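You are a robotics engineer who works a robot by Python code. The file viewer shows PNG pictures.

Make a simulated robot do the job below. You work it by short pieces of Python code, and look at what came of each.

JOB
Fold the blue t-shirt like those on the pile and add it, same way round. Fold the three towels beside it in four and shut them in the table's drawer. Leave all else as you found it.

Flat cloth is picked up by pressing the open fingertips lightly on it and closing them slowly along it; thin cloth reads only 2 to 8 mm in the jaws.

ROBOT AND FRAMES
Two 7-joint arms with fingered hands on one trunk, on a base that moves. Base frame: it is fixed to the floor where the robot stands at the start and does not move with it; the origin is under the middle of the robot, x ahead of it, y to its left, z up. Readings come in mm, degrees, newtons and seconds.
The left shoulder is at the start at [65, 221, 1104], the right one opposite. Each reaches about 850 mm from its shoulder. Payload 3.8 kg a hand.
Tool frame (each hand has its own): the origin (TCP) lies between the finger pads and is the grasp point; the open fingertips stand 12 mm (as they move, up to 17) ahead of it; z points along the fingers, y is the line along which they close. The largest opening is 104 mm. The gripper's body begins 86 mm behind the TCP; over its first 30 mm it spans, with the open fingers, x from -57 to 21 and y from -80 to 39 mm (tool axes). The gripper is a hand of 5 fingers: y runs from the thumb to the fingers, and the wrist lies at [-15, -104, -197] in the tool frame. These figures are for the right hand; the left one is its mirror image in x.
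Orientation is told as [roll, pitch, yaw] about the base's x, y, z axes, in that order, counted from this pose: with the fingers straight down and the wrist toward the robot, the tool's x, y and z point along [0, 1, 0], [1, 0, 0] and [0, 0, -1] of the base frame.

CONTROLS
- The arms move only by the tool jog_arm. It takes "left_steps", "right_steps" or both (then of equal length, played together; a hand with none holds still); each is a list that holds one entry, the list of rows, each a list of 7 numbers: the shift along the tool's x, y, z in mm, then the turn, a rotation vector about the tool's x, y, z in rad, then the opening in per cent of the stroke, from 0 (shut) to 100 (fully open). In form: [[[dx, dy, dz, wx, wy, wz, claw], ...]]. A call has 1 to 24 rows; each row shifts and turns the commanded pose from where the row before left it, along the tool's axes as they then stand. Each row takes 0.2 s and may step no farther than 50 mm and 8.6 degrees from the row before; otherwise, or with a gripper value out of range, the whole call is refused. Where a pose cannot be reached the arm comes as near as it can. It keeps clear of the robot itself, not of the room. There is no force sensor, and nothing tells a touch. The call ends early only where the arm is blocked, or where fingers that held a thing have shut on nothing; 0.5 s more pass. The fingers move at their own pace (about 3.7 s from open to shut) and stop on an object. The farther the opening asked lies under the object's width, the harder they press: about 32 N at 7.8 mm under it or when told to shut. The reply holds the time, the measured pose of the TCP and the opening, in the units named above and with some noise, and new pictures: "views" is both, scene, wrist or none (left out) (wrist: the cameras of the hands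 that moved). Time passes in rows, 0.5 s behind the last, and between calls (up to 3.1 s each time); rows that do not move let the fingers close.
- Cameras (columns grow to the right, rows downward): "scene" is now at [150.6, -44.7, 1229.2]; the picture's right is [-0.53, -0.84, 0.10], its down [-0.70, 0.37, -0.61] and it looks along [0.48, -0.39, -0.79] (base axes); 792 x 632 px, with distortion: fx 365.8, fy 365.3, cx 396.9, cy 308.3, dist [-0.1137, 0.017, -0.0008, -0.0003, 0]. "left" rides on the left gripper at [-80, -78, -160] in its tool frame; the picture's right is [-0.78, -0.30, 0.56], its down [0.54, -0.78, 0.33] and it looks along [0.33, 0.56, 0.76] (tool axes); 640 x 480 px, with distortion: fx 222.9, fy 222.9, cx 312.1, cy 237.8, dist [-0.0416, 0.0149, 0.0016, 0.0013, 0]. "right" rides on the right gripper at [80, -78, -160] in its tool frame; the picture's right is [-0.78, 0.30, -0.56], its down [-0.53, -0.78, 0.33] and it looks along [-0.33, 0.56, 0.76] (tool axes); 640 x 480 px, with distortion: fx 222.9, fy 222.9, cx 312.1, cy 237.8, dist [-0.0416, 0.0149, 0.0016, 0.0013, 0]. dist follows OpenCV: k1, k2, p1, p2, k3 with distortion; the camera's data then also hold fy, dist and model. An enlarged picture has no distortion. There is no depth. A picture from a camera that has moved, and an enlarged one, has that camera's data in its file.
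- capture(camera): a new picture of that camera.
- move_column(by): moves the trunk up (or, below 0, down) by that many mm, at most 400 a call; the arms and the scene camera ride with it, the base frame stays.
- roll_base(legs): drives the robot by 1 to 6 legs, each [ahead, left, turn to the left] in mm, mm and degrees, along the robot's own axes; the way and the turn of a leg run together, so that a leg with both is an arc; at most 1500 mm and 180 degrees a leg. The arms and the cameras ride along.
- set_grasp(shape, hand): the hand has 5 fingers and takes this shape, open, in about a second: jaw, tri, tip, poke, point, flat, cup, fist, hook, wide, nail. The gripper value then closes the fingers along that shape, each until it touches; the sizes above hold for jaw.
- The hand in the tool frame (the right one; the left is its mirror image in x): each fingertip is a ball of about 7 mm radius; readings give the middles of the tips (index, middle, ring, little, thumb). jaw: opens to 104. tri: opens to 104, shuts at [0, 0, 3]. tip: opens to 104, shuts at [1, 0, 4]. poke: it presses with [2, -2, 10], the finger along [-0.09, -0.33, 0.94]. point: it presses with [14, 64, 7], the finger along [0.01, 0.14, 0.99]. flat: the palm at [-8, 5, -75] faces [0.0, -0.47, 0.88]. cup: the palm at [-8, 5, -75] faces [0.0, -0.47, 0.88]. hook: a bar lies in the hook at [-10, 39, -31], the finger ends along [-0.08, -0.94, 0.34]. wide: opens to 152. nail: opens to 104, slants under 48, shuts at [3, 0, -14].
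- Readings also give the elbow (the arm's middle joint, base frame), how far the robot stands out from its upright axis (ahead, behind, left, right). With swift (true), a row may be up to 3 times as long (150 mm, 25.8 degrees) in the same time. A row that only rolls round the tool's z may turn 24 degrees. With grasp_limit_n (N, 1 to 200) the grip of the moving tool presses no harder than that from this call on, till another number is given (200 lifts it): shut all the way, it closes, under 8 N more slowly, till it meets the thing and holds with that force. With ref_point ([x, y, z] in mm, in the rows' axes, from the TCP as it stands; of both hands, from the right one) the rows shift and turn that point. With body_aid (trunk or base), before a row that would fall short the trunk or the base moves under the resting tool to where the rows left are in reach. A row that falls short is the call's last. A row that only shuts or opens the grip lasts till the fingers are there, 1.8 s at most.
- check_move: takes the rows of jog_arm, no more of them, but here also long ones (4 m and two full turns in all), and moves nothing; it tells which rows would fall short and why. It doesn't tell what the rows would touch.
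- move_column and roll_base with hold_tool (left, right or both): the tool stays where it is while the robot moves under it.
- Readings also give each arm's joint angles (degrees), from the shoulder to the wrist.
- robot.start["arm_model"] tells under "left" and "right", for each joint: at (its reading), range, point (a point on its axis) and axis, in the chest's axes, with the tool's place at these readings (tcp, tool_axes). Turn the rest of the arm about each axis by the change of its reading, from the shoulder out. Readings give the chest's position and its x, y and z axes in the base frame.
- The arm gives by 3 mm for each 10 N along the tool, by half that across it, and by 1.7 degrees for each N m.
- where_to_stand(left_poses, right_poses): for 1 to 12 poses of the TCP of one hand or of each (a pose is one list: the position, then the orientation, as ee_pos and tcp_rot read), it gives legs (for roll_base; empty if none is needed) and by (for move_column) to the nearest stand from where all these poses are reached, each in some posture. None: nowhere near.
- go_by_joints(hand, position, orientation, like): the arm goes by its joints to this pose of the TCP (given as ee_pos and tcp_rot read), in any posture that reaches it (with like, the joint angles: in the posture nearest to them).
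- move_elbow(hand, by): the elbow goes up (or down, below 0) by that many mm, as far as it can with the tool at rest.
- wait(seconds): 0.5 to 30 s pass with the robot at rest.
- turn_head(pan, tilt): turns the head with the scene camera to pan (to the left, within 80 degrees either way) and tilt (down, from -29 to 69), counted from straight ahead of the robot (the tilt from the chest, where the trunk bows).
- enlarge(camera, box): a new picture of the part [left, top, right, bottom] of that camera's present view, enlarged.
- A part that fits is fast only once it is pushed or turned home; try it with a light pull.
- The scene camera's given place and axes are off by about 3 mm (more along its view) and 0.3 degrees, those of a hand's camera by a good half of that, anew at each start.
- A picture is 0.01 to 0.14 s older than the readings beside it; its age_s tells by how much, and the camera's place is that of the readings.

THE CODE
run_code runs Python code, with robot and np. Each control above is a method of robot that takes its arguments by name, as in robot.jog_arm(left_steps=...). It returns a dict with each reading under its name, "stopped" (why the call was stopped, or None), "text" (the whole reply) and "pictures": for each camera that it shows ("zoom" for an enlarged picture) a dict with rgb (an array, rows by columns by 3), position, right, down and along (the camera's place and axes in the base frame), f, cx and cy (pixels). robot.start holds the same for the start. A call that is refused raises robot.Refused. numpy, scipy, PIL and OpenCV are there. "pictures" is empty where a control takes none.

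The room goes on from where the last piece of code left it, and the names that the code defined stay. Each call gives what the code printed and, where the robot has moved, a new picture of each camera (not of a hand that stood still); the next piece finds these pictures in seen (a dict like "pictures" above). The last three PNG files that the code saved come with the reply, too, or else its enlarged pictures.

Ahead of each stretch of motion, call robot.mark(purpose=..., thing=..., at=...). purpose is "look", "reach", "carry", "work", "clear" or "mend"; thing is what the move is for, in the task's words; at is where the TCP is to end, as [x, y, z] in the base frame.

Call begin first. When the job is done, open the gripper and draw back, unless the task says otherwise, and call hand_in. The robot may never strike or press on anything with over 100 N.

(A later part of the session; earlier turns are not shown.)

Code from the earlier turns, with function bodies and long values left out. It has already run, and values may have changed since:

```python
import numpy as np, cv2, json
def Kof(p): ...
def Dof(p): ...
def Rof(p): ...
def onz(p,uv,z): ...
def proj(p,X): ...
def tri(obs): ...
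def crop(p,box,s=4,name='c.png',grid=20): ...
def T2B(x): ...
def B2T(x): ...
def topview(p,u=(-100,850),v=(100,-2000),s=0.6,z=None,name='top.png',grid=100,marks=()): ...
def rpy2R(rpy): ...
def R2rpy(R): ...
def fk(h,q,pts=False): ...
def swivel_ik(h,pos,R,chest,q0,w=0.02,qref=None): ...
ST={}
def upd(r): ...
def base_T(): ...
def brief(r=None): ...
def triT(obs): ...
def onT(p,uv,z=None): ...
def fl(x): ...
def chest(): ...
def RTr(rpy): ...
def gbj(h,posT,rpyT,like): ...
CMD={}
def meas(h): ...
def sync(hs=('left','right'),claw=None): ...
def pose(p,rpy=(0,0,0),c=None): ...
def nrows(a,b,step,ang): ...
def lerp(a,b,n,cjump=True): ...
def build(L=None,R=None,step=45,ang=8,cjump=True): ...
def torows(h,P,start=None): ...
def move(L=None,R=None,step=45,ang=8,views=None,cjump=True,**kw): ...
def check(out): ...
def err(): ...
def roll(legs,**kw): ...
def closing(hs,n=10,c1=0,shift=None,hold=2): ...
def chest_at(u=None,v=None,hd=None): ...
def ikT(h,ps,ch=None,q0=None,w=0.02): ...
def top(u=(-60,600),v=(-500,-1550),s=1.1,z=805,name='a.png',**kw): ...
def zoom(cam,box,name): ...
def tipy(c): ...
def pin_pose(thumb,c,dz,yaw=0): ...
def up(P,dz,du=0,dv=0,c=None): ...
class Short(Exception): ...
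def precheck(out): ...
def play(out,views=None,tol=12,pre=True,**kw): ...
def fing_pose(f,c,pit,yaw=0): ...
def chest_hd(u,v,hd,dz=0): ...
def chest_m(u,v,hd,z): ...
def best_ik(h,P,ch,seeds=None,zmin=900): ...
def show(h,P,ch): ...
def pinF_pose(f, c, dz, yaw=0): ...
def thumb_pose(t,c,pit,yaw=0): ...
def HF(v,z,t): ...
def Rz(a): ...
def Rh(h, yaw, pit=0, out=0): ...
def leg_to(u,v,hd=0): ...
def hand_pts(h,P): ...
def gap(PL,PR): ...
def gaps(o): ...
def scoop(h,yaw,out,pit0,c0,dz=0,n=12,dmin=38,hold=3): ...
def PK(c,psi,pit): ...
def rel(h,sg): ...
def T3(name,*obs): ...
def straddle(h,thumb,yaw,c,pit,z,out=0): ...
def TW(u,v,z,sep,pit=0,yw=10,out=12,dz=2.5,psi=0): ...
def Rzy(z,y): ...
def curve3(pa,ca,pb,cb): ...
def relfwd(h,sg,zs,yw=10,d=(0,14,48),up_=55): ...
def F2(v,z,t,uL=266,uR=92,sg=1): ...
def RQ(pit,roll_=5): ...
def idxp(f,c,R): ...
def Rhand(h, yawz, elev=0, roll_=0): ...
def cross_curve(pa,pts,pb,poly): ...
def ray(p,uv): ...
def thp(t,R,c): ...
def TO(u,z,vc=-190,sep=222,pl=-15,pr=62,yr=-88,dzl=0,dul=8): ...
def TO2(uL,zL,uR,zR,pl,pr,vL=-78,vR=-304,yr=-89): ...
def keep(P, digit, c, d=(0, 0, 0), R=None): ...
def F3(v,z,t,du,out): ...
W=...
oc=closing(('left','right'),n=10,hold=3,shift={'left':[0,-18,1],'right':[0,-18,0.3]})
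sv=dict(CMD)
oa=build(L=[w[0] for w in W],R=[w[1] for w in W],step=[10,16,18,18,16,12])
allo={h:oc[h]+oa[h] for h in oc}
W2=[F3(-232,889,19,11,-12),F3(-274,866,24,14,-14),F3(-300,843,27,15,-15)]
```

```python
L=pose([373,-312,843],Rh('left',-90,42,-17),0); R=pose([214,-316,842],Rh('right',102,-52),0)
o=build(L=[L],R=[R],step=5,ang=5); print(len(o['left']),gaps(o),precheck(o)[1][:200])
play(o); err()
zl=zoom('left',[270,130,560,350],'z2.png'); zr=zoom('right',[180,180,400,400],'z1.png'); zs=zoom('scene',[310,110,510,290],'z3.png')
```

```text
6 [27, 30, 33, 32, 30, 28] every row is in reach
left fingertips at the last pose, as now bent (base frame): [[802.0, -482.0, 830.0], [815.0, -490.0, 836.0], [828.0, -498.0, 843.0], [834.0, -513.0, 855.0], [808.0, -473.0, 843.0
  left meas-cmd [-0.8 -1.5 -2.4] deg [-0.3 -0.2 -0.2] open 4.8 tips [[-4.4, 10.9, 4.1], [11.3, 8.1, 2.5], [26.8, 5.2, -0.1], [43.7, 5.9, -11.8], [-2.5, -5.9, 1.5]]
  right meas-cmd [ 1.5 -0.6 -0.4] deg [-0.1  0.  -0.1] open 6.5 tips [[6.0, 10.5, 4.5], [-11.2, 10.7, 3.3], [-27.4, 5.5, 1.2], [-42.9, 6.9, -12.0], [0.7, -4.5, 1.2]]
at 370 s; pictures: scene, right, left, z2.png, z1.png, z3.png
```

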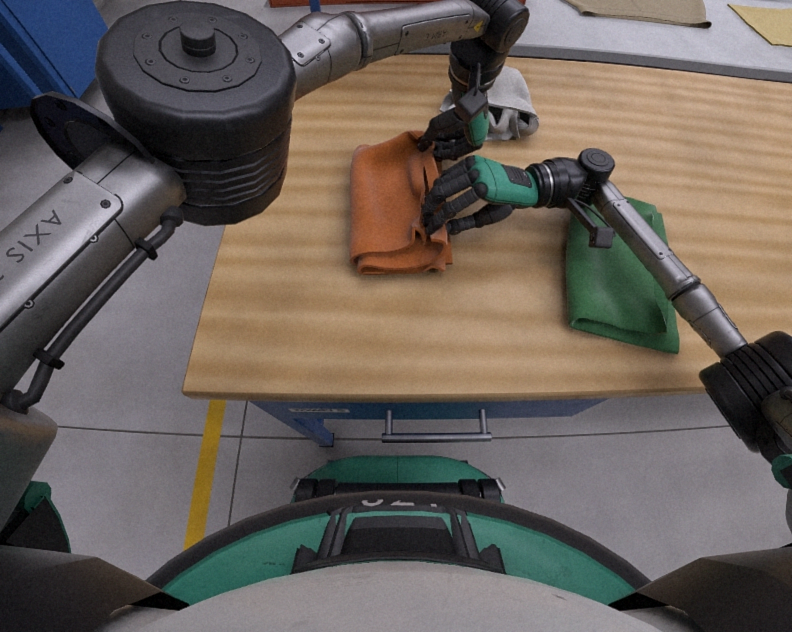

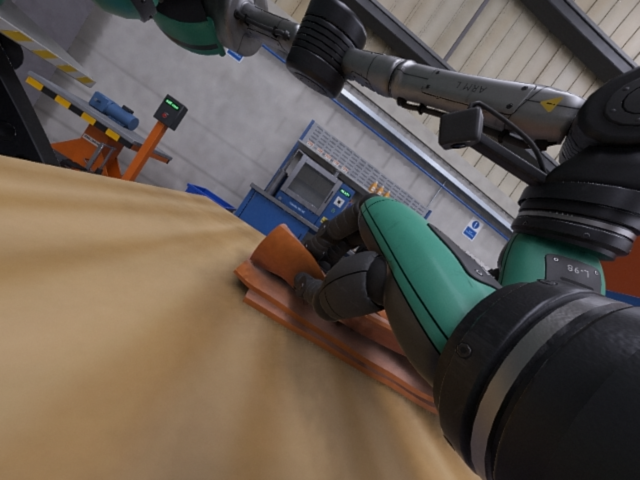

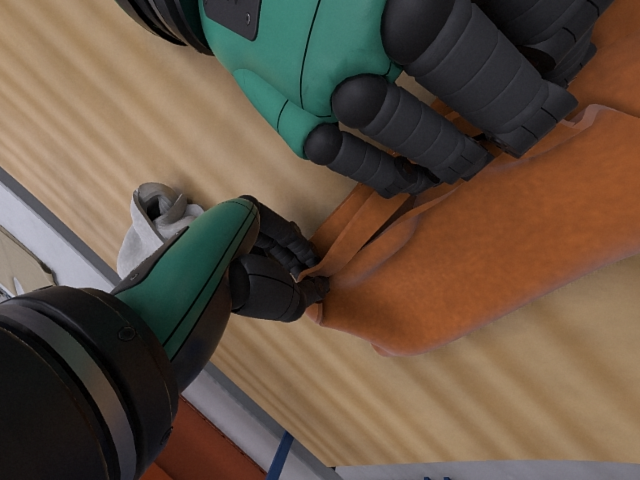

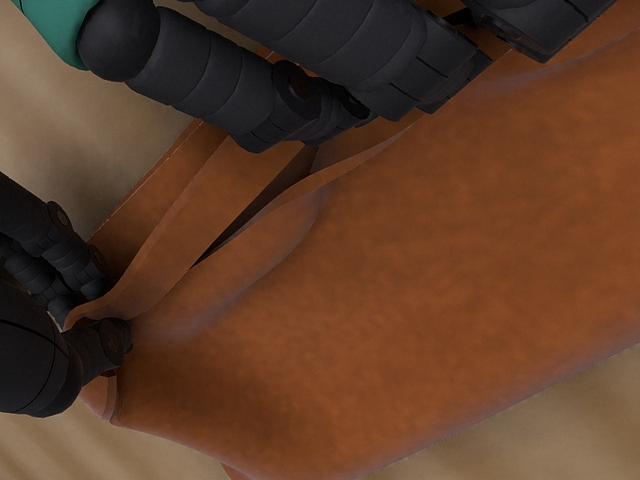

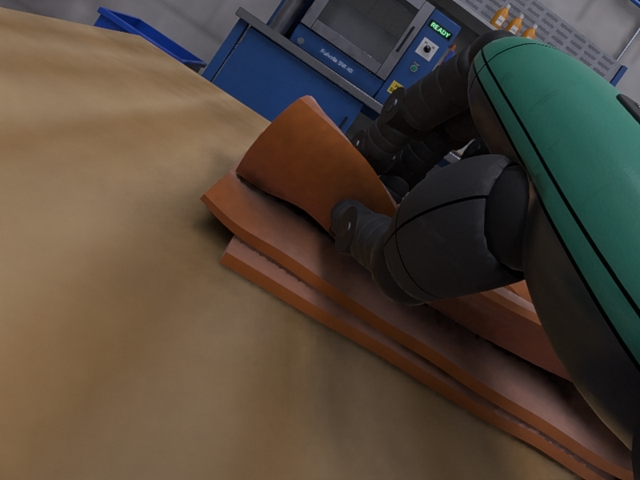

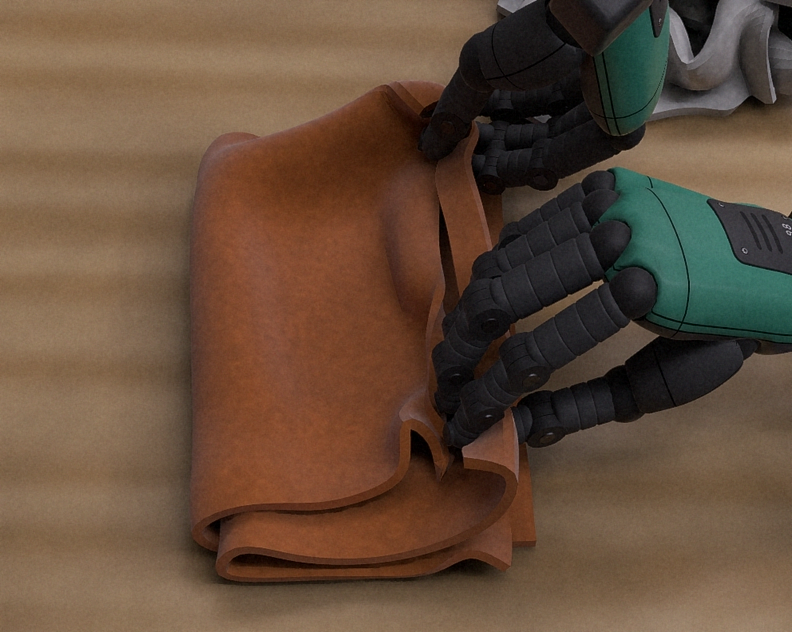

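```python
def dg(h,digit,pt,c,R): return (np.array(pt,float)-R@[0,digit*tipy(c),3.5],R,c)
PL,PR=CMD['left'],CMD['right']; print((PL[0]+PL[1]@[0,-7,3]).round(),(PR[0]+PR[1]@[0,10,4]).round())
L=[dg('left',-1,[372,-307,848],22,Rh('left',-90,18,-12)),dg('left',-1,[368,-320,848],32,Rh('left',-90,2,-10)),dg('left',-1,[360,-366,847],32,Rh('left',-88,-4,-10)),dg('left',-1,[350,-372,915],42,Rh('left',-75,-4,-8))]
R=[dg('right',1,[210,-309,849],22,Rh('right',98,-18)),dg('right',1,[200,-321,848],32,Rh('right',94,-2)),dg('right',1,[190,-372,846],32,Rh('right',92,4)),dg('right',1,[185,-395,920],42,Rh('right',80,4))]
o=build(L=L,R=R,step=[5,8,13,24],ang=7,cjump=False); print(len(o['left']),gaps(o))
robot.mark(purpose='clear',thing='orange towel',at=fl(T2B(L[-1][0])))
play(o); err()
p=top(u=(50,700),v=(-100,-700),s=1.4,z=822,grid=50); zs=zoom('scene',[310,110,510,290],'z3.png')
```

```text
[ 374. -305.  846.] [ 212. -307.  847.]
16 [30, 32, 34, 31, 29, 31, 34, 36, 37, 38, 38, 39, 38, 37, 35, 34]
  left meas-cmd [-0.4 -0.4 -2.4] deg [ 0.1 -0.2 -0.1] open 41.8 tips [[-6.0, 28.7, 4.6], [11.2, 28.8, 4.5], [27.9, 29.0, 2.0], [42.8, 30.7, -12.2], [1.1, -30.7, 2.5]]
  right meas-cmd [ 0.7 -0.2 -0.4] deg [-0.   0.   0.1] open 42.8 tips [[5.2, 29.3, 4.3], [-10.3, 28.9, 4.8], [-27.8, 28.3, 1.6], [-41.4, 31.1, -12.2], [0.7, -30.1, 2.7]]
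at 374 s; pictures: scene, right, left, a.png, z3.png
```

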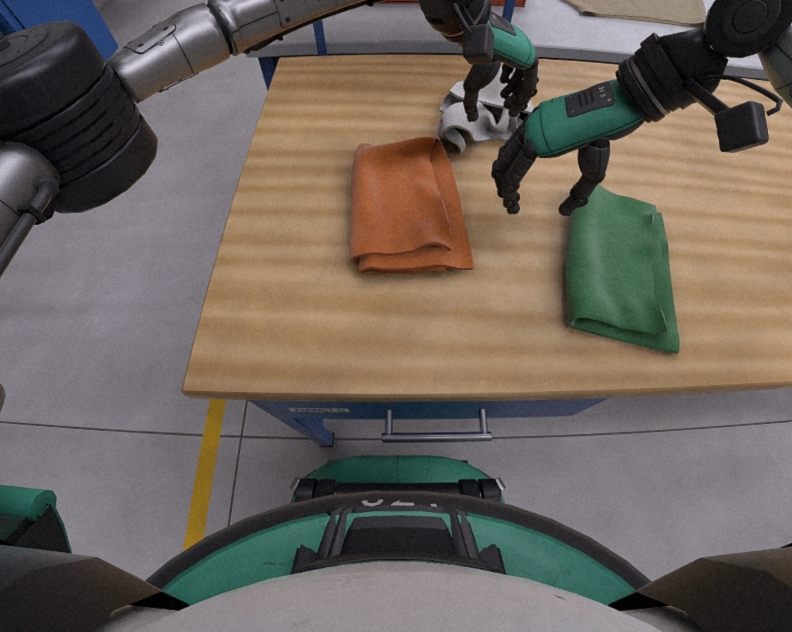

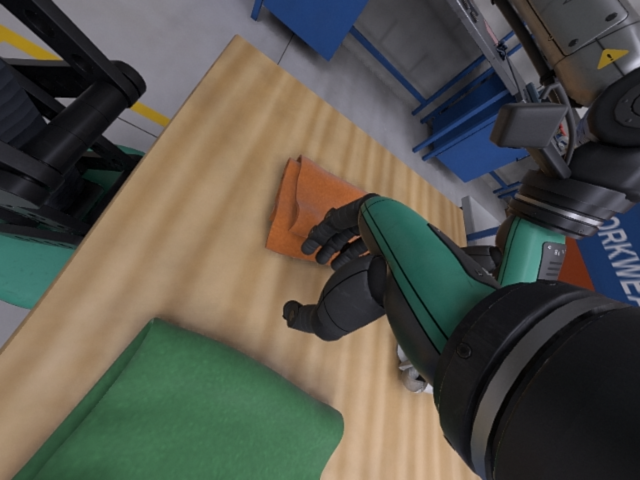

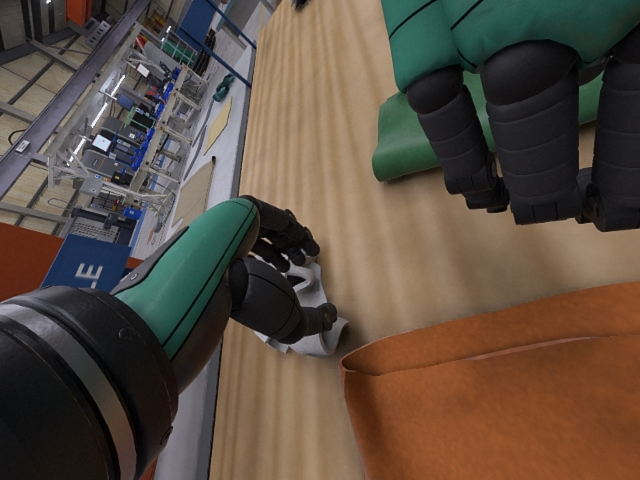

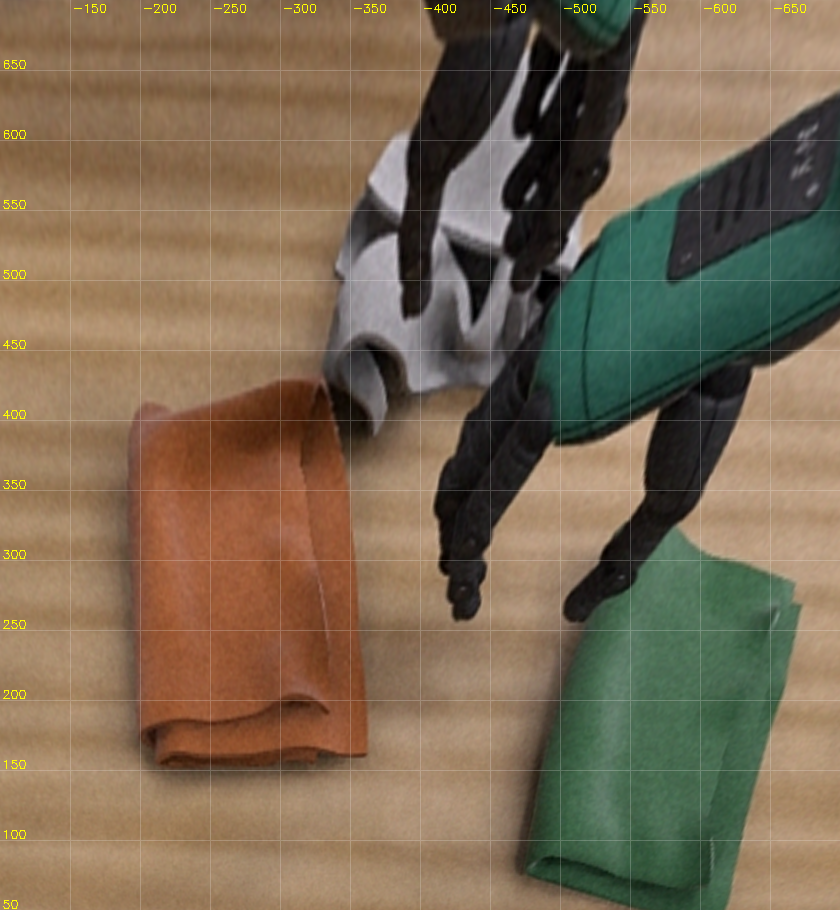

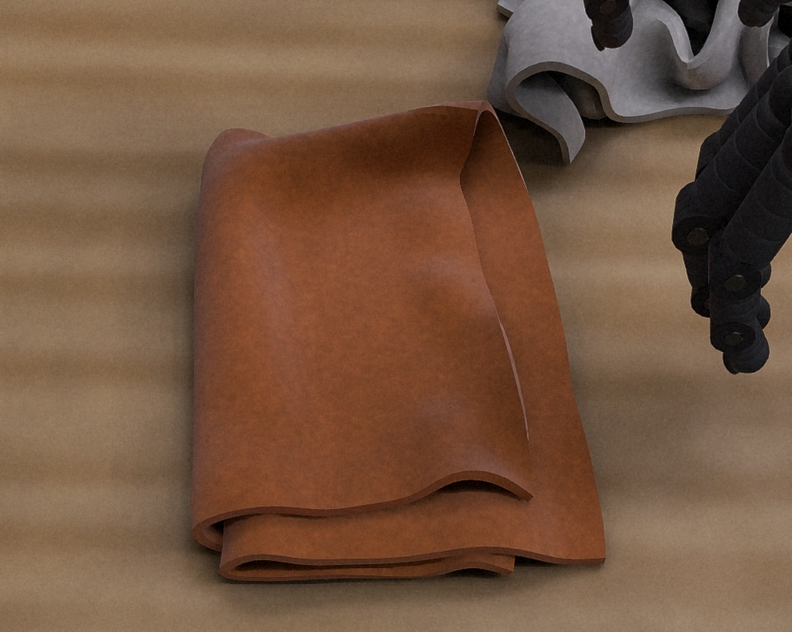

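```python
Gs=zoom('scene',[420,50,560,170],'z3.png'); Gl=zoom('left',[235,240,375,370],'z2.png')
print(ST['stands out']); brief()
```

```text
[670.0, 390.0, 310.0, 540.0]
t 373.8 stopped None base(T) [-255.5 -256.3   -0.1] chest z 1117.3
  left T [ 356.6 -400.4  918.1] rpyT [  8.2  -4.  -75.1] open 41.8 q [ 97.   6. -84.  61. -87.  52. 154.] elb [ 100.  -39. 1094.]
  right T [ 180.7 -423.6  925.1] rpyT [ 0.   4.  80.1] open 42.8 q [ 66.  62. -48. 117.  98. -79. -31.] elb [ -53. -730. 1038.]
at 374 s; pictures: z3.png, z2.png
```

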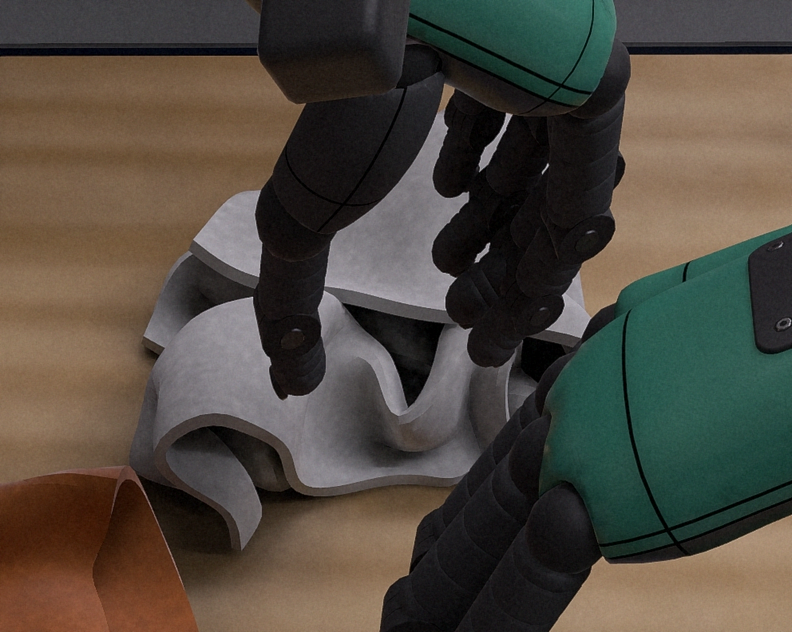

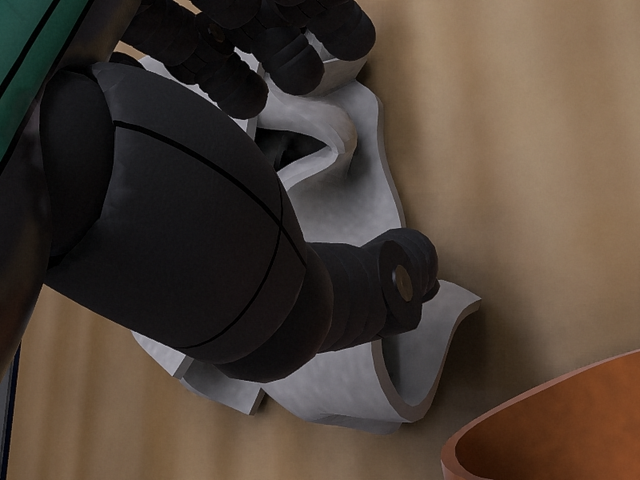

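```python
C=T3('corner',(Gs,(236,548)),(Gl,(479,299)))
print('front edge'); curve3(Gs,[(228,515),(205,493),(172,472),(158,450),(175,428),(215,418),(260,428),(287,455),(300,490)],Gl,[(479,299),(460,315),(445,350),(432,395),(415,415),(395,405),(380,370),(376,340)])
T3('side edge',(Gs,(260,505)),(Gl,(440,281)))
T3('top corner',(Gs,(190,246)),(Gl,(182,376)))
T3('lower corner',(Gs,(143,340)),(Gl,(250,414)))
T3('orange corner',(Gs,(128,467)),(Gl,(445,455)))
```

```text
corner [ 404.5 -373.3  807.9] [4. 4.]
front edge
(228, 515) [450.3 337.7] [ 410.7 -365.4  817.7] [0. 0.]
(205, 493) [439.2 370.1] [ 408.8 -355.3  828.3] [0. 0.]
(172, 472) [417.9 411.5] [ 417.6 -344.   830.1] [0. 0.]
(158, 450) [414.  414.5] [ 411.6 -340.2  841.8] [3.3 3.3]
(175, 428) [414.  414.5] [ 393.3 -341.1  863.9] [2.1 2.1]
(215, 418) [432.9 392.1] [ 367.2 -347.2  887. ] [0. 0.]
(260, 428) [453.3 330.7] [ 355.8 -359.4  891.8] [0. 0.]
(287, 455) [479. 299.] [ 350.8 -367.2  886.4] [1.2 1.2]
(300, 490) [479. 299.] [ 364.4 -373.5  864.6] [4.5 4.5]
side edge [ 409.5 -379.6  822.4] [3.5 3.5]
top corner [ 534.8 -360.5  838. ] [3.7 3.7]
lower corner [ 536.9 -346.1  799.2] [3. 3.]
orange corner [ 400.9 -329.1  842.9] [3.4 3.4]
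at 374 s; pictures: none, as the robot has not moved
```

```python
def Rarch(az,el,roll_):
    z=np.array([np.cos(np.radians(az))*np.cos(np.radians(el)),np.sin(np.radians(az))*np.cos(np.radians(el)),-np.sin(np.radians(el))])
    l=np.array([-np.sin(np.radians(az)),np.cos(np.radians(az)),0]); upv=np.cross(z,l)
    return Rzy(z,np.cos(np.radians(roll_))*upv+np.sin(np.radians(roll_))*l)
RA=Rarch(-12,28,40); print(RA,R2rpy(RA))
ch=chest_at()
gA=thp([447,-357,838],RA,38); pA=thp([385,-362,868],RA,38)
show('left',gA,ch); show('left',pA,ch)
wR=pose([215,-590,960],Rh('right',35,-10),42); show('right',wR,ch)
o=build(L=[pose([350,-365,925],lerp(CMD['left'],pA,2,False)[0][1],38),pA],R=[lerp(CMD['right'],wR,2,False)[0],wR],step=30); print(len(o['left']),gaps(o)); print(precheck(o)[1][:400])
ikT('left',o['left'][::2]+[gA])
```

```text
[[-0.1  0.5  0.9]
 [ 0.8  0.6 -0.2]
 [-0.6  0.7 -0.5]] [-50.4 -42.6  48.8]
   left [ 458. -341.  858.] [-50. -43.  49.] margin 18 q [ 62.  -5. -73.  54. -48. -67. 134.] elb [ 37. -95. 936.]
   left [ 396. -346.  888.] [-50. -43.  49.] margin 26 q [ 61.   3. -78.  76. -42. -81. 127.] elb [ 38. -57. 930.]
   right [ 215. -590.  960.] [  0. -10.  35.] margin 25 q [ 54. 101. -43. 119. 112. -41. -21.] elb [-205. -773. 1151.]
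16 [42, 50, 55, 61, 68, 75, 82, 89, 91, 94, 97, 99, 102, 104, 103, 103]
every row is in reach
left fingertips at the last pose, as now bent (base frame): [[835.0, -517.0, 907.0], [839.0, -504.0, 897.0], [840.0, -489.0, 889.0], [835.0, -470.0, 888.0], [797.0, -530.0, 864.0]]
right fingertips at the last pose, as now bent (base frame): [[582.0, -661.0, 961.0], [585.0, -678.0, 961.0], [588.0, -694.0, 964.0], [592.0, -708.0, 978.0], [526.0, -679.0, 952.0]]
left [ 356. -396.  921.] [  8.  -8. -70.] q [ 96.  11. -85.  69. -92.  46. 165.] err 0 0 elb [  99.  -14. 1092.]
left [ 354. -387.  922.] [  7. -17. -59.] q [  64.    5.  -45.   82. -136.   62.  170.] err 0 0 elb [ 54. -37. 952.]
left [ 353. -378.  923.] [  4. -26. -47.] q [  46.   -5.  -30.   92. -158.   62.  170.] err 0 0 elb [ -3. -82. 890.]
left [ 351. -369.  924.] [ -1. -34. -33.] q [  36.   -8.  -24.   98. -162.   54.  170.] err 5 5 elb [-44. -96. 863.]
left [ 356. -363.  920.] [ -9. -40. -18.] q [  23.  -21.  -14.  100. -162.   40.  156.] err 11 10 elb [-107. -152.  853.]
left [ 367. -358.  911.] [-20. -44.   0.] q [  18.  -21.  -15.   97. -162.   23.  161.] err 15 13 elb [-128. -152.  847.]
left [ 378. -353.  902.] [-32. -46.  20.] q [  17.  -21.  -15.   91. -162.    6.  166.] err 20 16 elb [-136. -152.  845.]
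left [ 390. -349.  892.] [-45. -44.  40.] q [ 25. -21. -30.  82. -84. -40.  98.] err 0 0 elb [-104. -159.  857.]
left [ 458. -341.  858.] [-50. -43.  49.] q [ 42. -21. -30.  54. -92. -47. 125.] err 0 0 elb [ -31. -158.  895.]
at 374 s; pictures: scene
```

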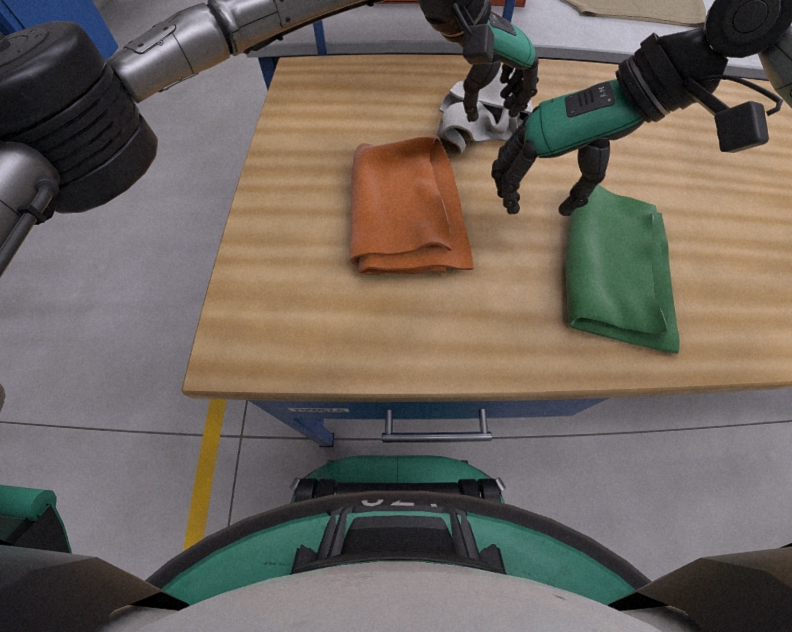

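```python
RA=Rarch(-15,42,40); print(R2rpy(RA))
gA=thp([447,-357,838],RA,38); pA=thp([392,-352,878],RA,38)
show('left',gA,ch); show('left',pA,ch); print('wrist',(gA[0]+RA@[15,-104,-197]).round(),'cam',(gA[0]+RA@[-80,-78,-160]).round())
m1=pose([355,-375,935],Rh('left',-70,-40,0),38)
o=build(L=[m1,pA],R=[lerp(CMD['right'],wR,2,False)[0],wR],step=30); print(len(o['left']),gaps(o)); print(precheck(o)[1][:100])
ikT('left',o['left']+[gA],w=0.005)
```

```text
[-35.5 -34.7  36.4]
   left [ 463. -343.  855.] [-36. -35.  36.] margin 21 q [ 67.  -2. -73.  59. -27. -66. 117.] elb [ 53. -81. 956.]
   left [ 408. -338.  895.] [-36. -35.  36.] margin 27 q [ 61.   4. -68.  81. -29. -76. 107.] elb [ 40. -49. 932.]
wrist [ 249. -343.  921.] cam [ 314. -419.  956.]
17 [68, 91, 102, 118, 136, 147, 158, 169, 170, 163, 156, 148, 140, 133, 124, 116, 110]
every row is in reach
left fingertips at the last pose, as now bent (base frame): [[854.0, -519.0, 9
left [ 357. -395.  923.] [  7. -11. -74.] q [ 94.  12. -82.  67. -86.  47. 154.] err 0 0 elb [  97.  -11. 1080.]
left [ 356. -390.  926.] [  5. -18. -74.] q [ 90.  16. -79.  71. -84.  41. 151.] err 0 0 elb [  92.   12. 1062.]
left [ 356. -385.  929.] [  4. -26. -73.] q [ 85.  20. -75.  75. -81.  36. 147.] err 0 0 elb [  83.   31. 1041.]
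left [ 355. -380.  932.] [  2. -33. -72.] q [ 79.  22. -70.  77. -77.  32. 141.] err 0 0 elb [  73.   43. 1017.]
left [ 355. -375.  935.] [ -0. -40. -70.] q [ 72.  23. -64.  79. -71.  30. 132.] err 0 0 elb [ 59.  49. 989.]
left [ 359. -372.  932.] [ -3. -42. -61.] q [ 73.  26. -69.  83. -79.  20. 145.] err 0 0 elb [ 56.  63. 994.]
left [ 364. -369.  928.] [ -6. -43. -52.] q [ 94.  29. -99.  87. -61.  -3. 150.] err 0 0 elb [  74.   77. 1074.]
left [ 368. -366.  925.] [ -9. -44. -43.] q [ 102.   27. -111.   90.  -43.  -16.  144.] err 0 0 elb [  79.   69. 1106.]
left [ 373. -363.  922.] [-13. -44. -34.] q [ 105.   26. -116.   93.  -32.  -26.  140.] err 0 0 elb [  82.   62. 1117.]
left [ 377. -360.  919.] [-16. -44. -24.] q [ 105.   24. -117.   94.  -24.  -35.  137.] err 0 0 elb [  85.   54. 1118.]
left [ 381. -357.  915.] [-20. -44. -15.] q [ 104.   22. -117.   95.  -17.  -43.  135.] err 0 0 elb [  88.   45. 1115.]
left [ 386. -354.  912.] [-23. -43.  -6.] q [ 103.   20. -116.   95.  -12.  -51.  134.] err 0 0 elb [  91.   35. 1108.]
left [ 390. -350.  909.] [-27. -42.   3.] q [ 101.   18. -115.   94.   -8.  -58.  134.] err 0 0 elb [  94.   23. 1101.]
left [ 395. -347.  905.] [-29. -41.  12.] q [  99.   15. -113.   92.   -4.  -65.  134.] err 0 0 elb [  96.    9. 1092.]
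left [ 399. -344.  902.] [-32. -39.  20.] q [  97.   12. -111.   89.   -1.  -72.  135.] err 0 0 elb [  97.   -6. 1083.]
left [ 403. -341.  899.] [-34. -37.  29.] q [  95.    9. -109.   85.    2.  -77.  135.] err 0 0 elb [  98.  -23. 1074.]
left [ 408. -338.  895.] [-36. -35.  36.] q [  93.    5. -107.   81.    5.  -82.  136.] err 0 0 elb [  97.  -41. 1066.]
left [ 463. -343.  855.] [-36. -35.  36.] q [  89.   -2. -108.   59.    3.  -70.  138.] err 0 0 elb [  89.  -82. 1041.]
at 374 s; pictures: scene
```

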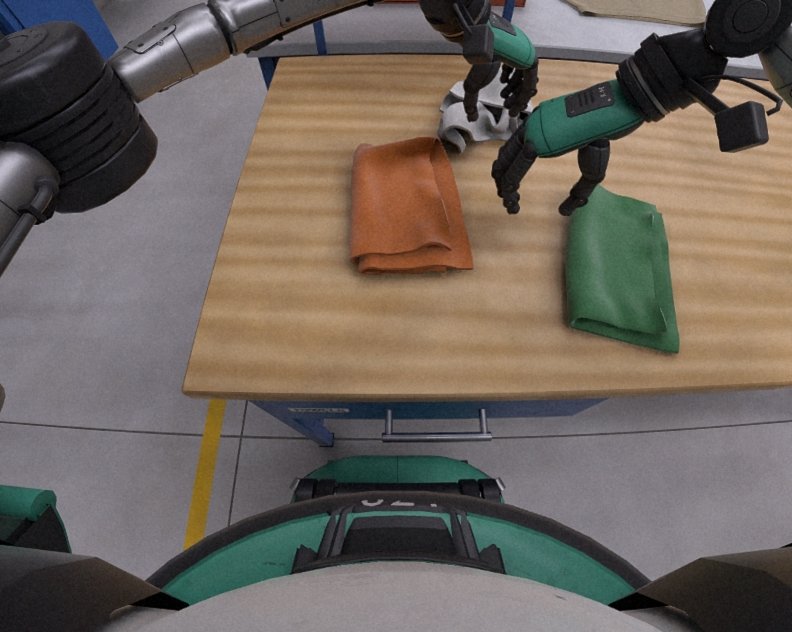

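```python
robot.mark(purpose='reach',thing='grey towel',at=fl(T2B(gA[0])))
play(o); brief()
Gl=zoom('left',[270,210,430,370],'z2.png'); Gs=zoom('scene',[415,50,565,180],'z3.png')
```

```text
t 378.6 stopped None base(T) [-255.5 -256.3   -0.1] chest z 1116.5
  left T [ 407.4 -339.2  893.5] rpyT [-35.8 -34.8  36.3] open 40.5 q [ 80.   8. -91.  81. -10. -82. 124.] elb [  82.  -32. 1006.]
  right T [ 216.8 -590.   960.1] rpyT [ 0.  -9.7 35.3] open 42.8 q [ 55. 100. -44. 119. 112. -43. -21.] elb [-202. -773. 1148.]
at 379 s; pictures: scene, right, left, z2.png, z3.png
```

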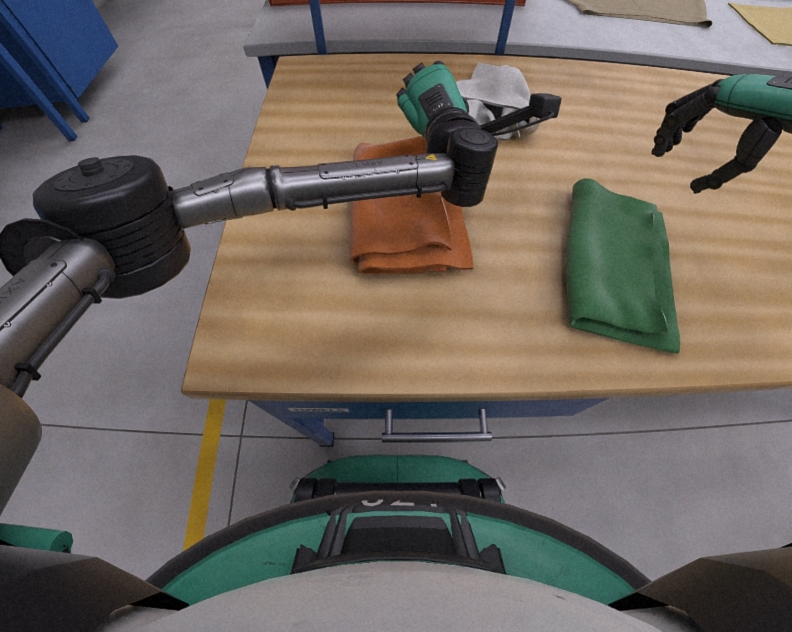

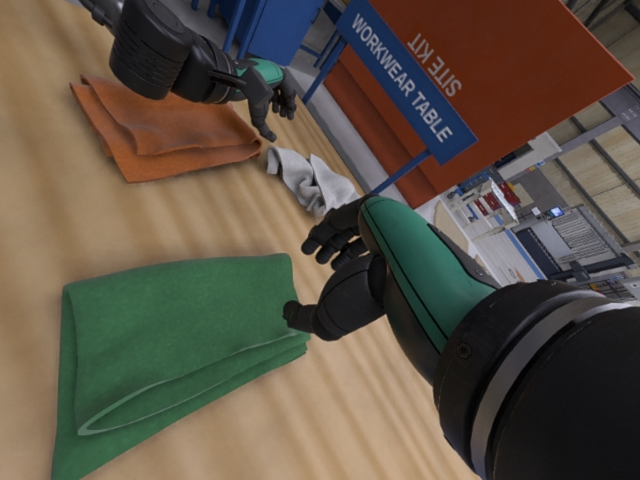

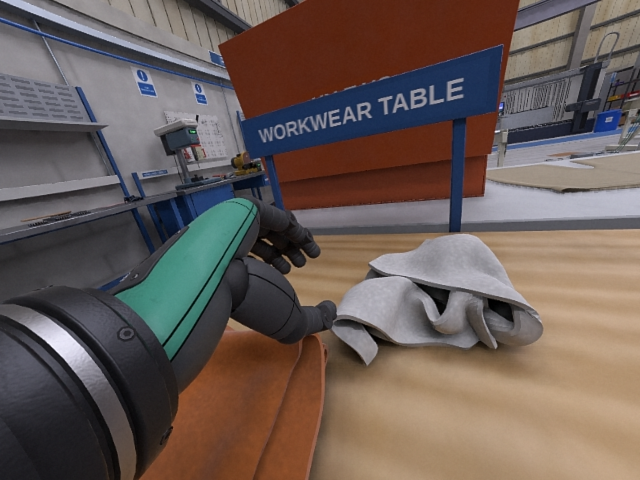

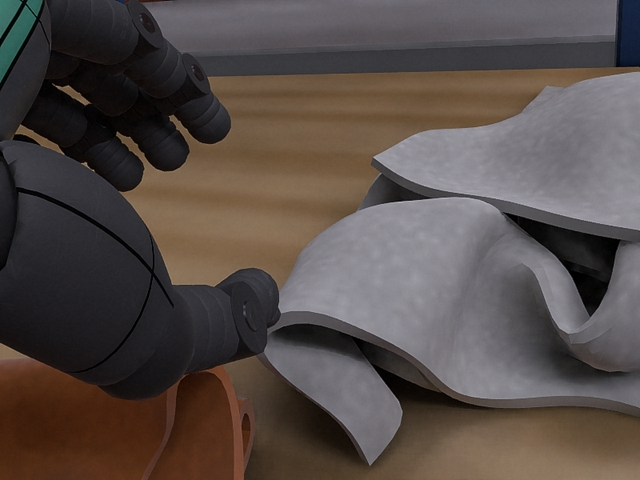

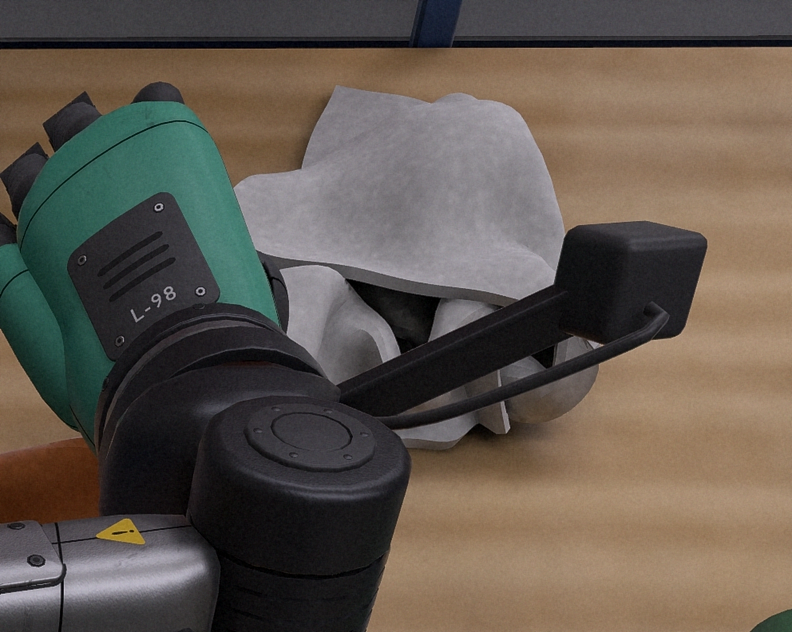

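```python
G0=zoom('scene',[420,50,560,170],'x.png')
Gr=zoom('right',[240,115,320,195],'z1.png')
Gl=zoom('left',[320,295,400,375],'z2.png')
```

```text
at 379 s; pictures: x.png, z1.png, z2.png
```

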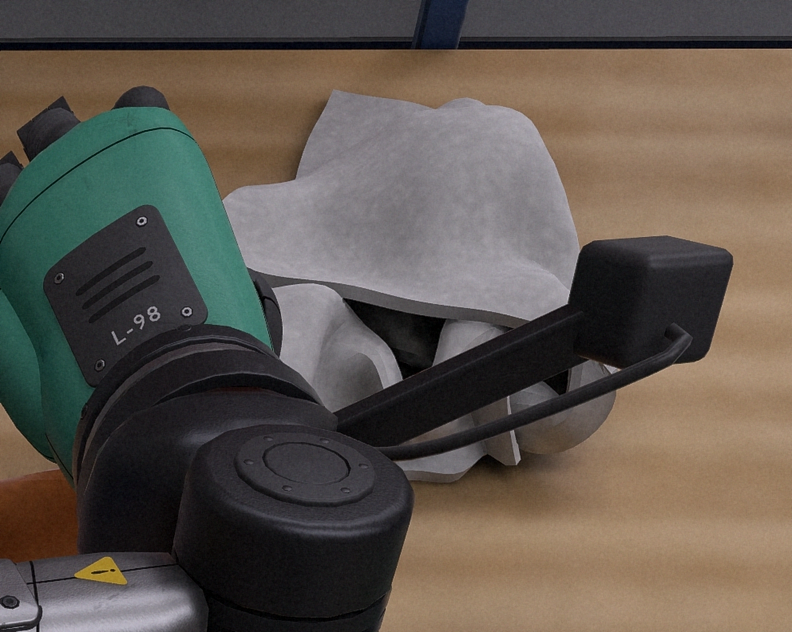

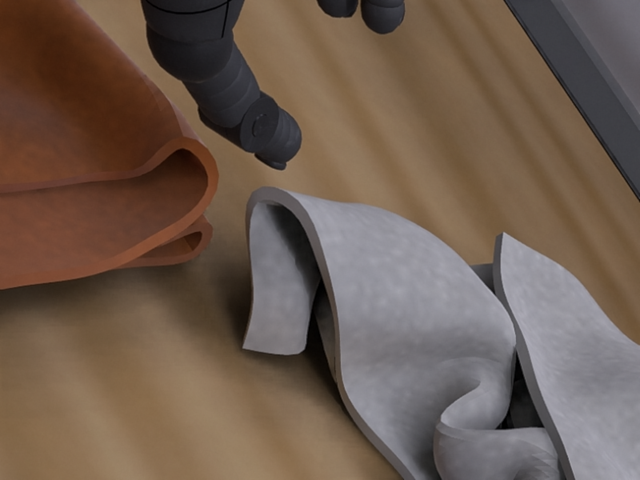

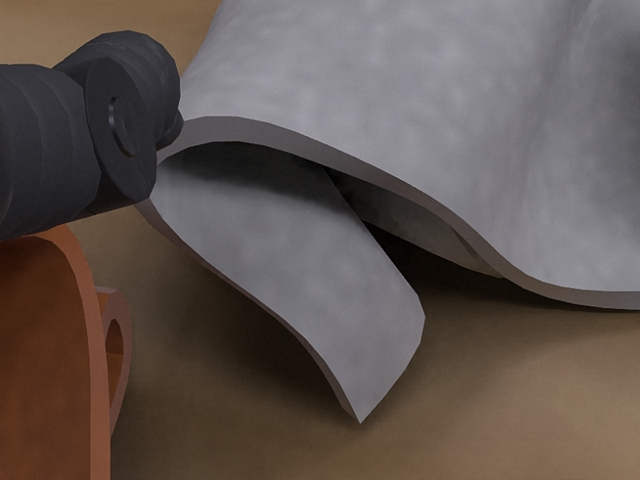

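```python
C=T3('corner',(Gr,(243,349)),(Gl,(360,422)),(G0,(240,548)))
C=T3('corner',(Gr,(243,349)),(Gl,(360,422)))
T3('e2 bend',(Gr,(304,350)),(Gl,(425,318)))
T3('e2 far',(Gr,(320,280)),(Gl,(325,170)))
print('e1 scene-left'); e1=curve3(G0,[(228,515),(205,493),(172,472),(158,450),(175,428),(215,418),(260,428),(287,455),(300,490)],Gl,[(352,418),(320,365),(290,328),(230,285),(170,240),(140,200),(160,155),(200,128),(260,132),(330,158),(400,190),(460,230),(510,275),(570,297),(639,300)])
print('e1 right-left'); e1=curve3(Gl,[(320,365),(290,328),(230,285),(170,240),(140,200),(160,155),(200,128),(260,132),(330,158),(400,190),(460,230),(510,275)],Gr,[(243,349),(252,300),(251,260),(248,225),(253,198),(270,190),(295,205),(315,245),(333,300),(338,370),(350,410),(405,478)])
p,R=meas('left'); print('thumb',(p+R@ST['left_fingertips'][4]).round(), T3('thumb seen',(Gr,(278,138)),(Gl,(132,85))))
```

```text
corner [ 400.7 -372.4  810.8] [3.  4.5 2.6]
corner [ 387.7 -379.9  825.5] [0.5 0.5]
e2 bend [ 401.9 -388.2  833.8] [2.2 2.2]
e2 far [ 408.9 -373.6  850.7] [1.4 1.4]
e1 scene-left
(228, 515) [281.8 322.1] [ 405.3 -364.3  820.3] [0.1 0.1]
(205, 493) [209.2 269.4] [ 403.3 -354.4  830.9] [0.1 0.1]
(172, 472) [145.5 207.4] [ 409.6 -342.6  834.8] [0.1 0.1]
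(158, 450) [257.7 131.8] [ 465.3 -344.8  802.3] [0. 0.]
(175, 428) [198.3 129.1] [ 430.7 -345.4  834.9] [1.4 1.4]
(215, 418) [198.3 129.1] [ 407.1 -354.7  856.3] [0.9 0.9]
(260, 428) [145.4 187.9] [ 368.4 -362.1  881.2] [0.1 0.1]
(287, 455) [215.1 273.9] [ 363.2 -371.2  875.6] [0.1 0.1]
(300, 490) [311.9 355. ] [ 369.5 -379.3  858.1] [0. 0.]
e1 right-left
(320, 365) [246.8 328.2] [ 393.3 -373.2  827.3] [0. 0.]
(290, 328) [249.9 311.6] [ 396.5 -368.3  829.7] [0.1 0.1]
(230, 285) [249.9 311.6] [ 422.6 -350.1  806.4] [0. 0.]
(170, 240) [249.9 311.6] [ 462.3 -322.5  771.2] [0.1 0.1]
(140, 200) [248.3 223.3] [ 399.3 -346.6  847. ] [0. 0.]
(160, 155) [264.1 192.8] [ 381.9 -358.7  873.2] [0.2 0.2]
(200, 128) [282.5 197.5] [ 383.2 -364.2  877.4] [0.2 0.2]
(260, 132) [337.6 364.1] [ 551.5 -317.1  722.6] [0.1 0.1]
(330, 158) [297.9 210.8] [ 362.7 -385.9  895. ] [0. 0.]
(400, 190) [336.7 351.5] [ 439.9 -377.7  817.1] [0. 0.]
(460, 230) [293.3 204. ] [ 337.  -402.   914.3] [0.1 0.1]
(510, 275) [286.1 199.7] [ 327.8 -406.3  920.1] [0. 0.]
thumb seen [ 365.3 -364.6  899.8] [0.7 0.7]
thumb [ 391. -353.  875.] [ 365.3 -364.6  899.8]
at 379 s; pictures: none, as the robot has not moved
```

```python
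T3('C',(G0,(240,549)),(Gl,(360,422))); T3('C',(G0,(240,549)),(Gr,(243,349)))
T3('e2 bend',(G0,(260,507)),(Gl,(425,318))); T3('e2 bend',(G0,(260,507)),(Gr,(304,350)))
print('e2'); curve3(G0,[(252,485),(235,460),(215,436)],Gl,[(425,318),(400,272),(365,225),(325,170)])
print('arch'); curve3(G0,[(158,450),(175,428),(215,418),(260,428),(287,455),(300,490)],Gr,[(248,225),(253,198),(270,190),(295,205),(315,245),(333,300),(338,370),(350,410),(405,478)])
print('arch L'); curve3(G0,[(175,428),(215,418),(260,428),(287,455),(300,490)],Gl,[(200,128),(260,132),(330,158),(400,190),(460,230),(510,275),(570,297),(639,300)])
T3('thumb',(Gr,(278,138)),(Gl,(132,85)))
p,R=meas('left'); t=p+R@ST['left_fingertips'][4]; print(proj(Gl,T2B(t)),proj(Gr,T2B(t)))
```

```text
C [ 408.2 -373.2  801.1] [2.4 2.4]
C [ 402.4 -369.9  810.3] [1.6 1.6]
e2 bend [ 427.6 -381.5  804.1] [2.1 2.1]
e2 bend [ 420.  -377.8  816.6] [3.4 3.4]
e2
(252, 485) [381.  246.4] [ 428.8 -375.8  814.8] [0. 0.]
(235, 460) [339.2 189.5] [ 432.7 -368.7  822.2] [0. 0.]
(215, 436) [325. 170.] [ 442.3 -363.4  821.1] [3.3 3.3]
arch
(158, 450) [251.5 206.3] [ 408.9 -336.6  844. ] [0.1 0.1]
(175, 428) [326.  278.5] [ 452.2 -348.2  821.1] [0.1 0.1]
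(215, 418) [319.1 257.4] [ 426.3 -357.8  843.6] [0. 0.]
(260, 428) [259.7 194.8] [ 374.4 -363.4  877. ] [0. 0.]
(287, 455) [336.4 347.1] [ 424.5 -385.5  830.4] [0.1 0.1]
(300, 490) [351.2 411.4] [ 441.  -396.7  805.1] [1.4 1.4]
arch L
(175, 428) [200. 128.] [ 431.4 -345.5  834.5] [1.3 1.3]
(215, 418) [200. 128.] [ 407.6 -354.7  855.9] [0.8 0.8]
(260, 428) [310.4 150.7] [ 409.7 -370.9  851.5] [0.1 0.1]
(287, 455) [423.5 205.7] [ 421.3 -384.7  832.6] [0. 0.]
(300, 490) [506.  271.4] [ 433.9 -395.3  808.7] [0.1 0.1]
thumb [ 365.3 -364.6  899.8] [0.7 0.7]
[[141.1  90.5]] [[281.8 175.8]]
at 379 s; pictures: none, as the robot has not moved
```

```python
W=[thp([390,-359,850],RA,48),thp([410,-360,841],RA,48),thp([435,-358,835],RA,48)]
o=build(L=W,step=[16,10,9]); print(len(o['left']))
play(o); err()
Gl=zoom('left',[270,210,430,370],'z2.png'); Gr=zoom('right',[230,100,330,200],'z1.png')
```

```text
8
  left meas-cmd [-0.3 -1.3 -2.1] deg [-0.1 -0.2 -0.3] open 49.0 tips [[-5.8, 31.7, 4.4], [11.1, 31.4, 4.6], [28.5, 32.5, 1.1], [43.5, 35.0, -12.0], [0.4, -33.9, 2.9]]
  right meas-cmd [ 1.6  0.3 -0.2] deg [-0.2  0.2  0.3] open 42.8 tips [[5.2, 29.3, 4.3], [-10.3, 28.9, 4.8], [-27.8, 28.3, 1.6], [-41.4, 31.1, -12.2], [0.7, -30.1, 2.7]]
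at 381 s; pictures: scene, left, z2.png, z1.png
```

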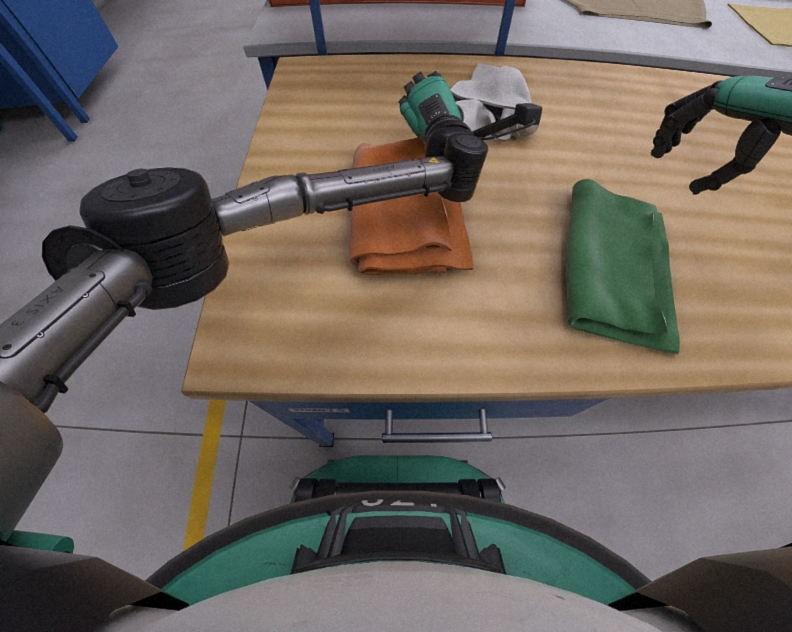

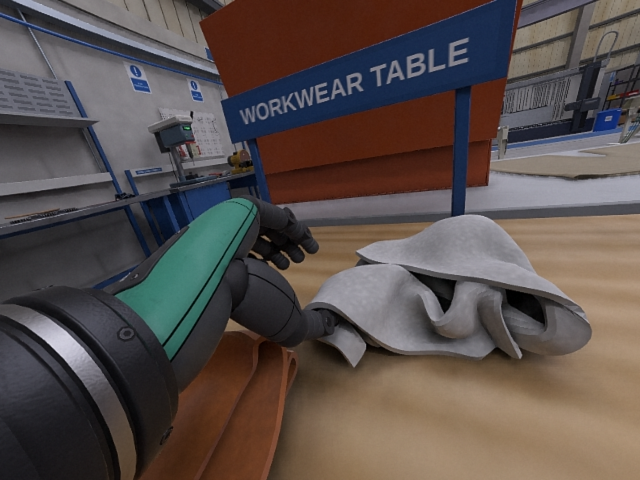

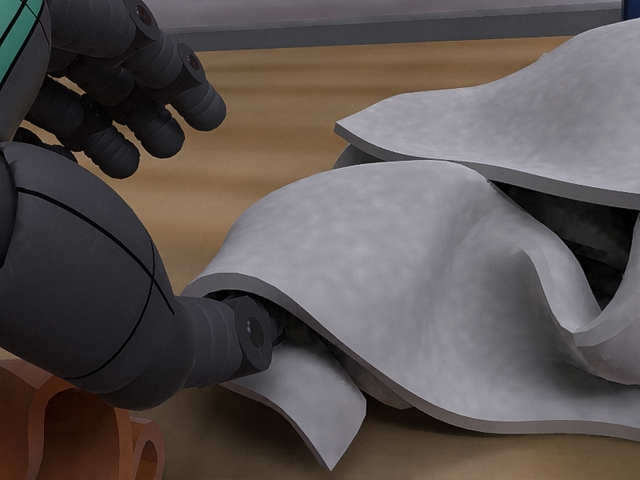

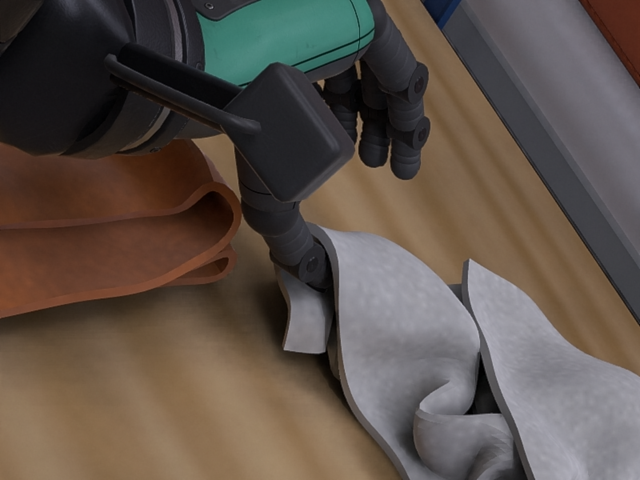

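```python
o=build(L=[thp([450,-355,835],RA,48)],step=8)
sv=dict(CMD); CMD['left']=o['left'][-1]
oc=closing(['left'],n=9,shift={'left':RA@[0,-17,0]},hold=3); CMD.update(sv)
play({'left':o['left']+oc['left']},grasp_limit_n=15); err()
Gl=zoom('left',[270,210,430,370],'z2.png'); Gr=zoom('right',[230,100,330,200],'z1.png')
```

```text
left meas-cmd [ 0.3 -0.8 -1.6] deg [-0.1 -0.2 -0.3] open 0.0 tips [[-3.3, 5.2, 5.1], [10.3, 1.6, 3.6], [27.9, 0.1, 0.4], [43.4, 2.1, -11.7], [0.7, -10.2, 3.8]]
  right meas-cmd [1.6 0.2 0. ] deg [-0.2  0.2  0.3] open 42.8 tips [[5.2, 29.3, 4.3], [-10.3, 28.9, 4.8], [-27.8, 28.3, 1.6], [-41.4, 31.1, -12.2], [0.7, -30.1, 2.7]]
at 384 s; pictures: scene, left, z2.png, z1.png
```

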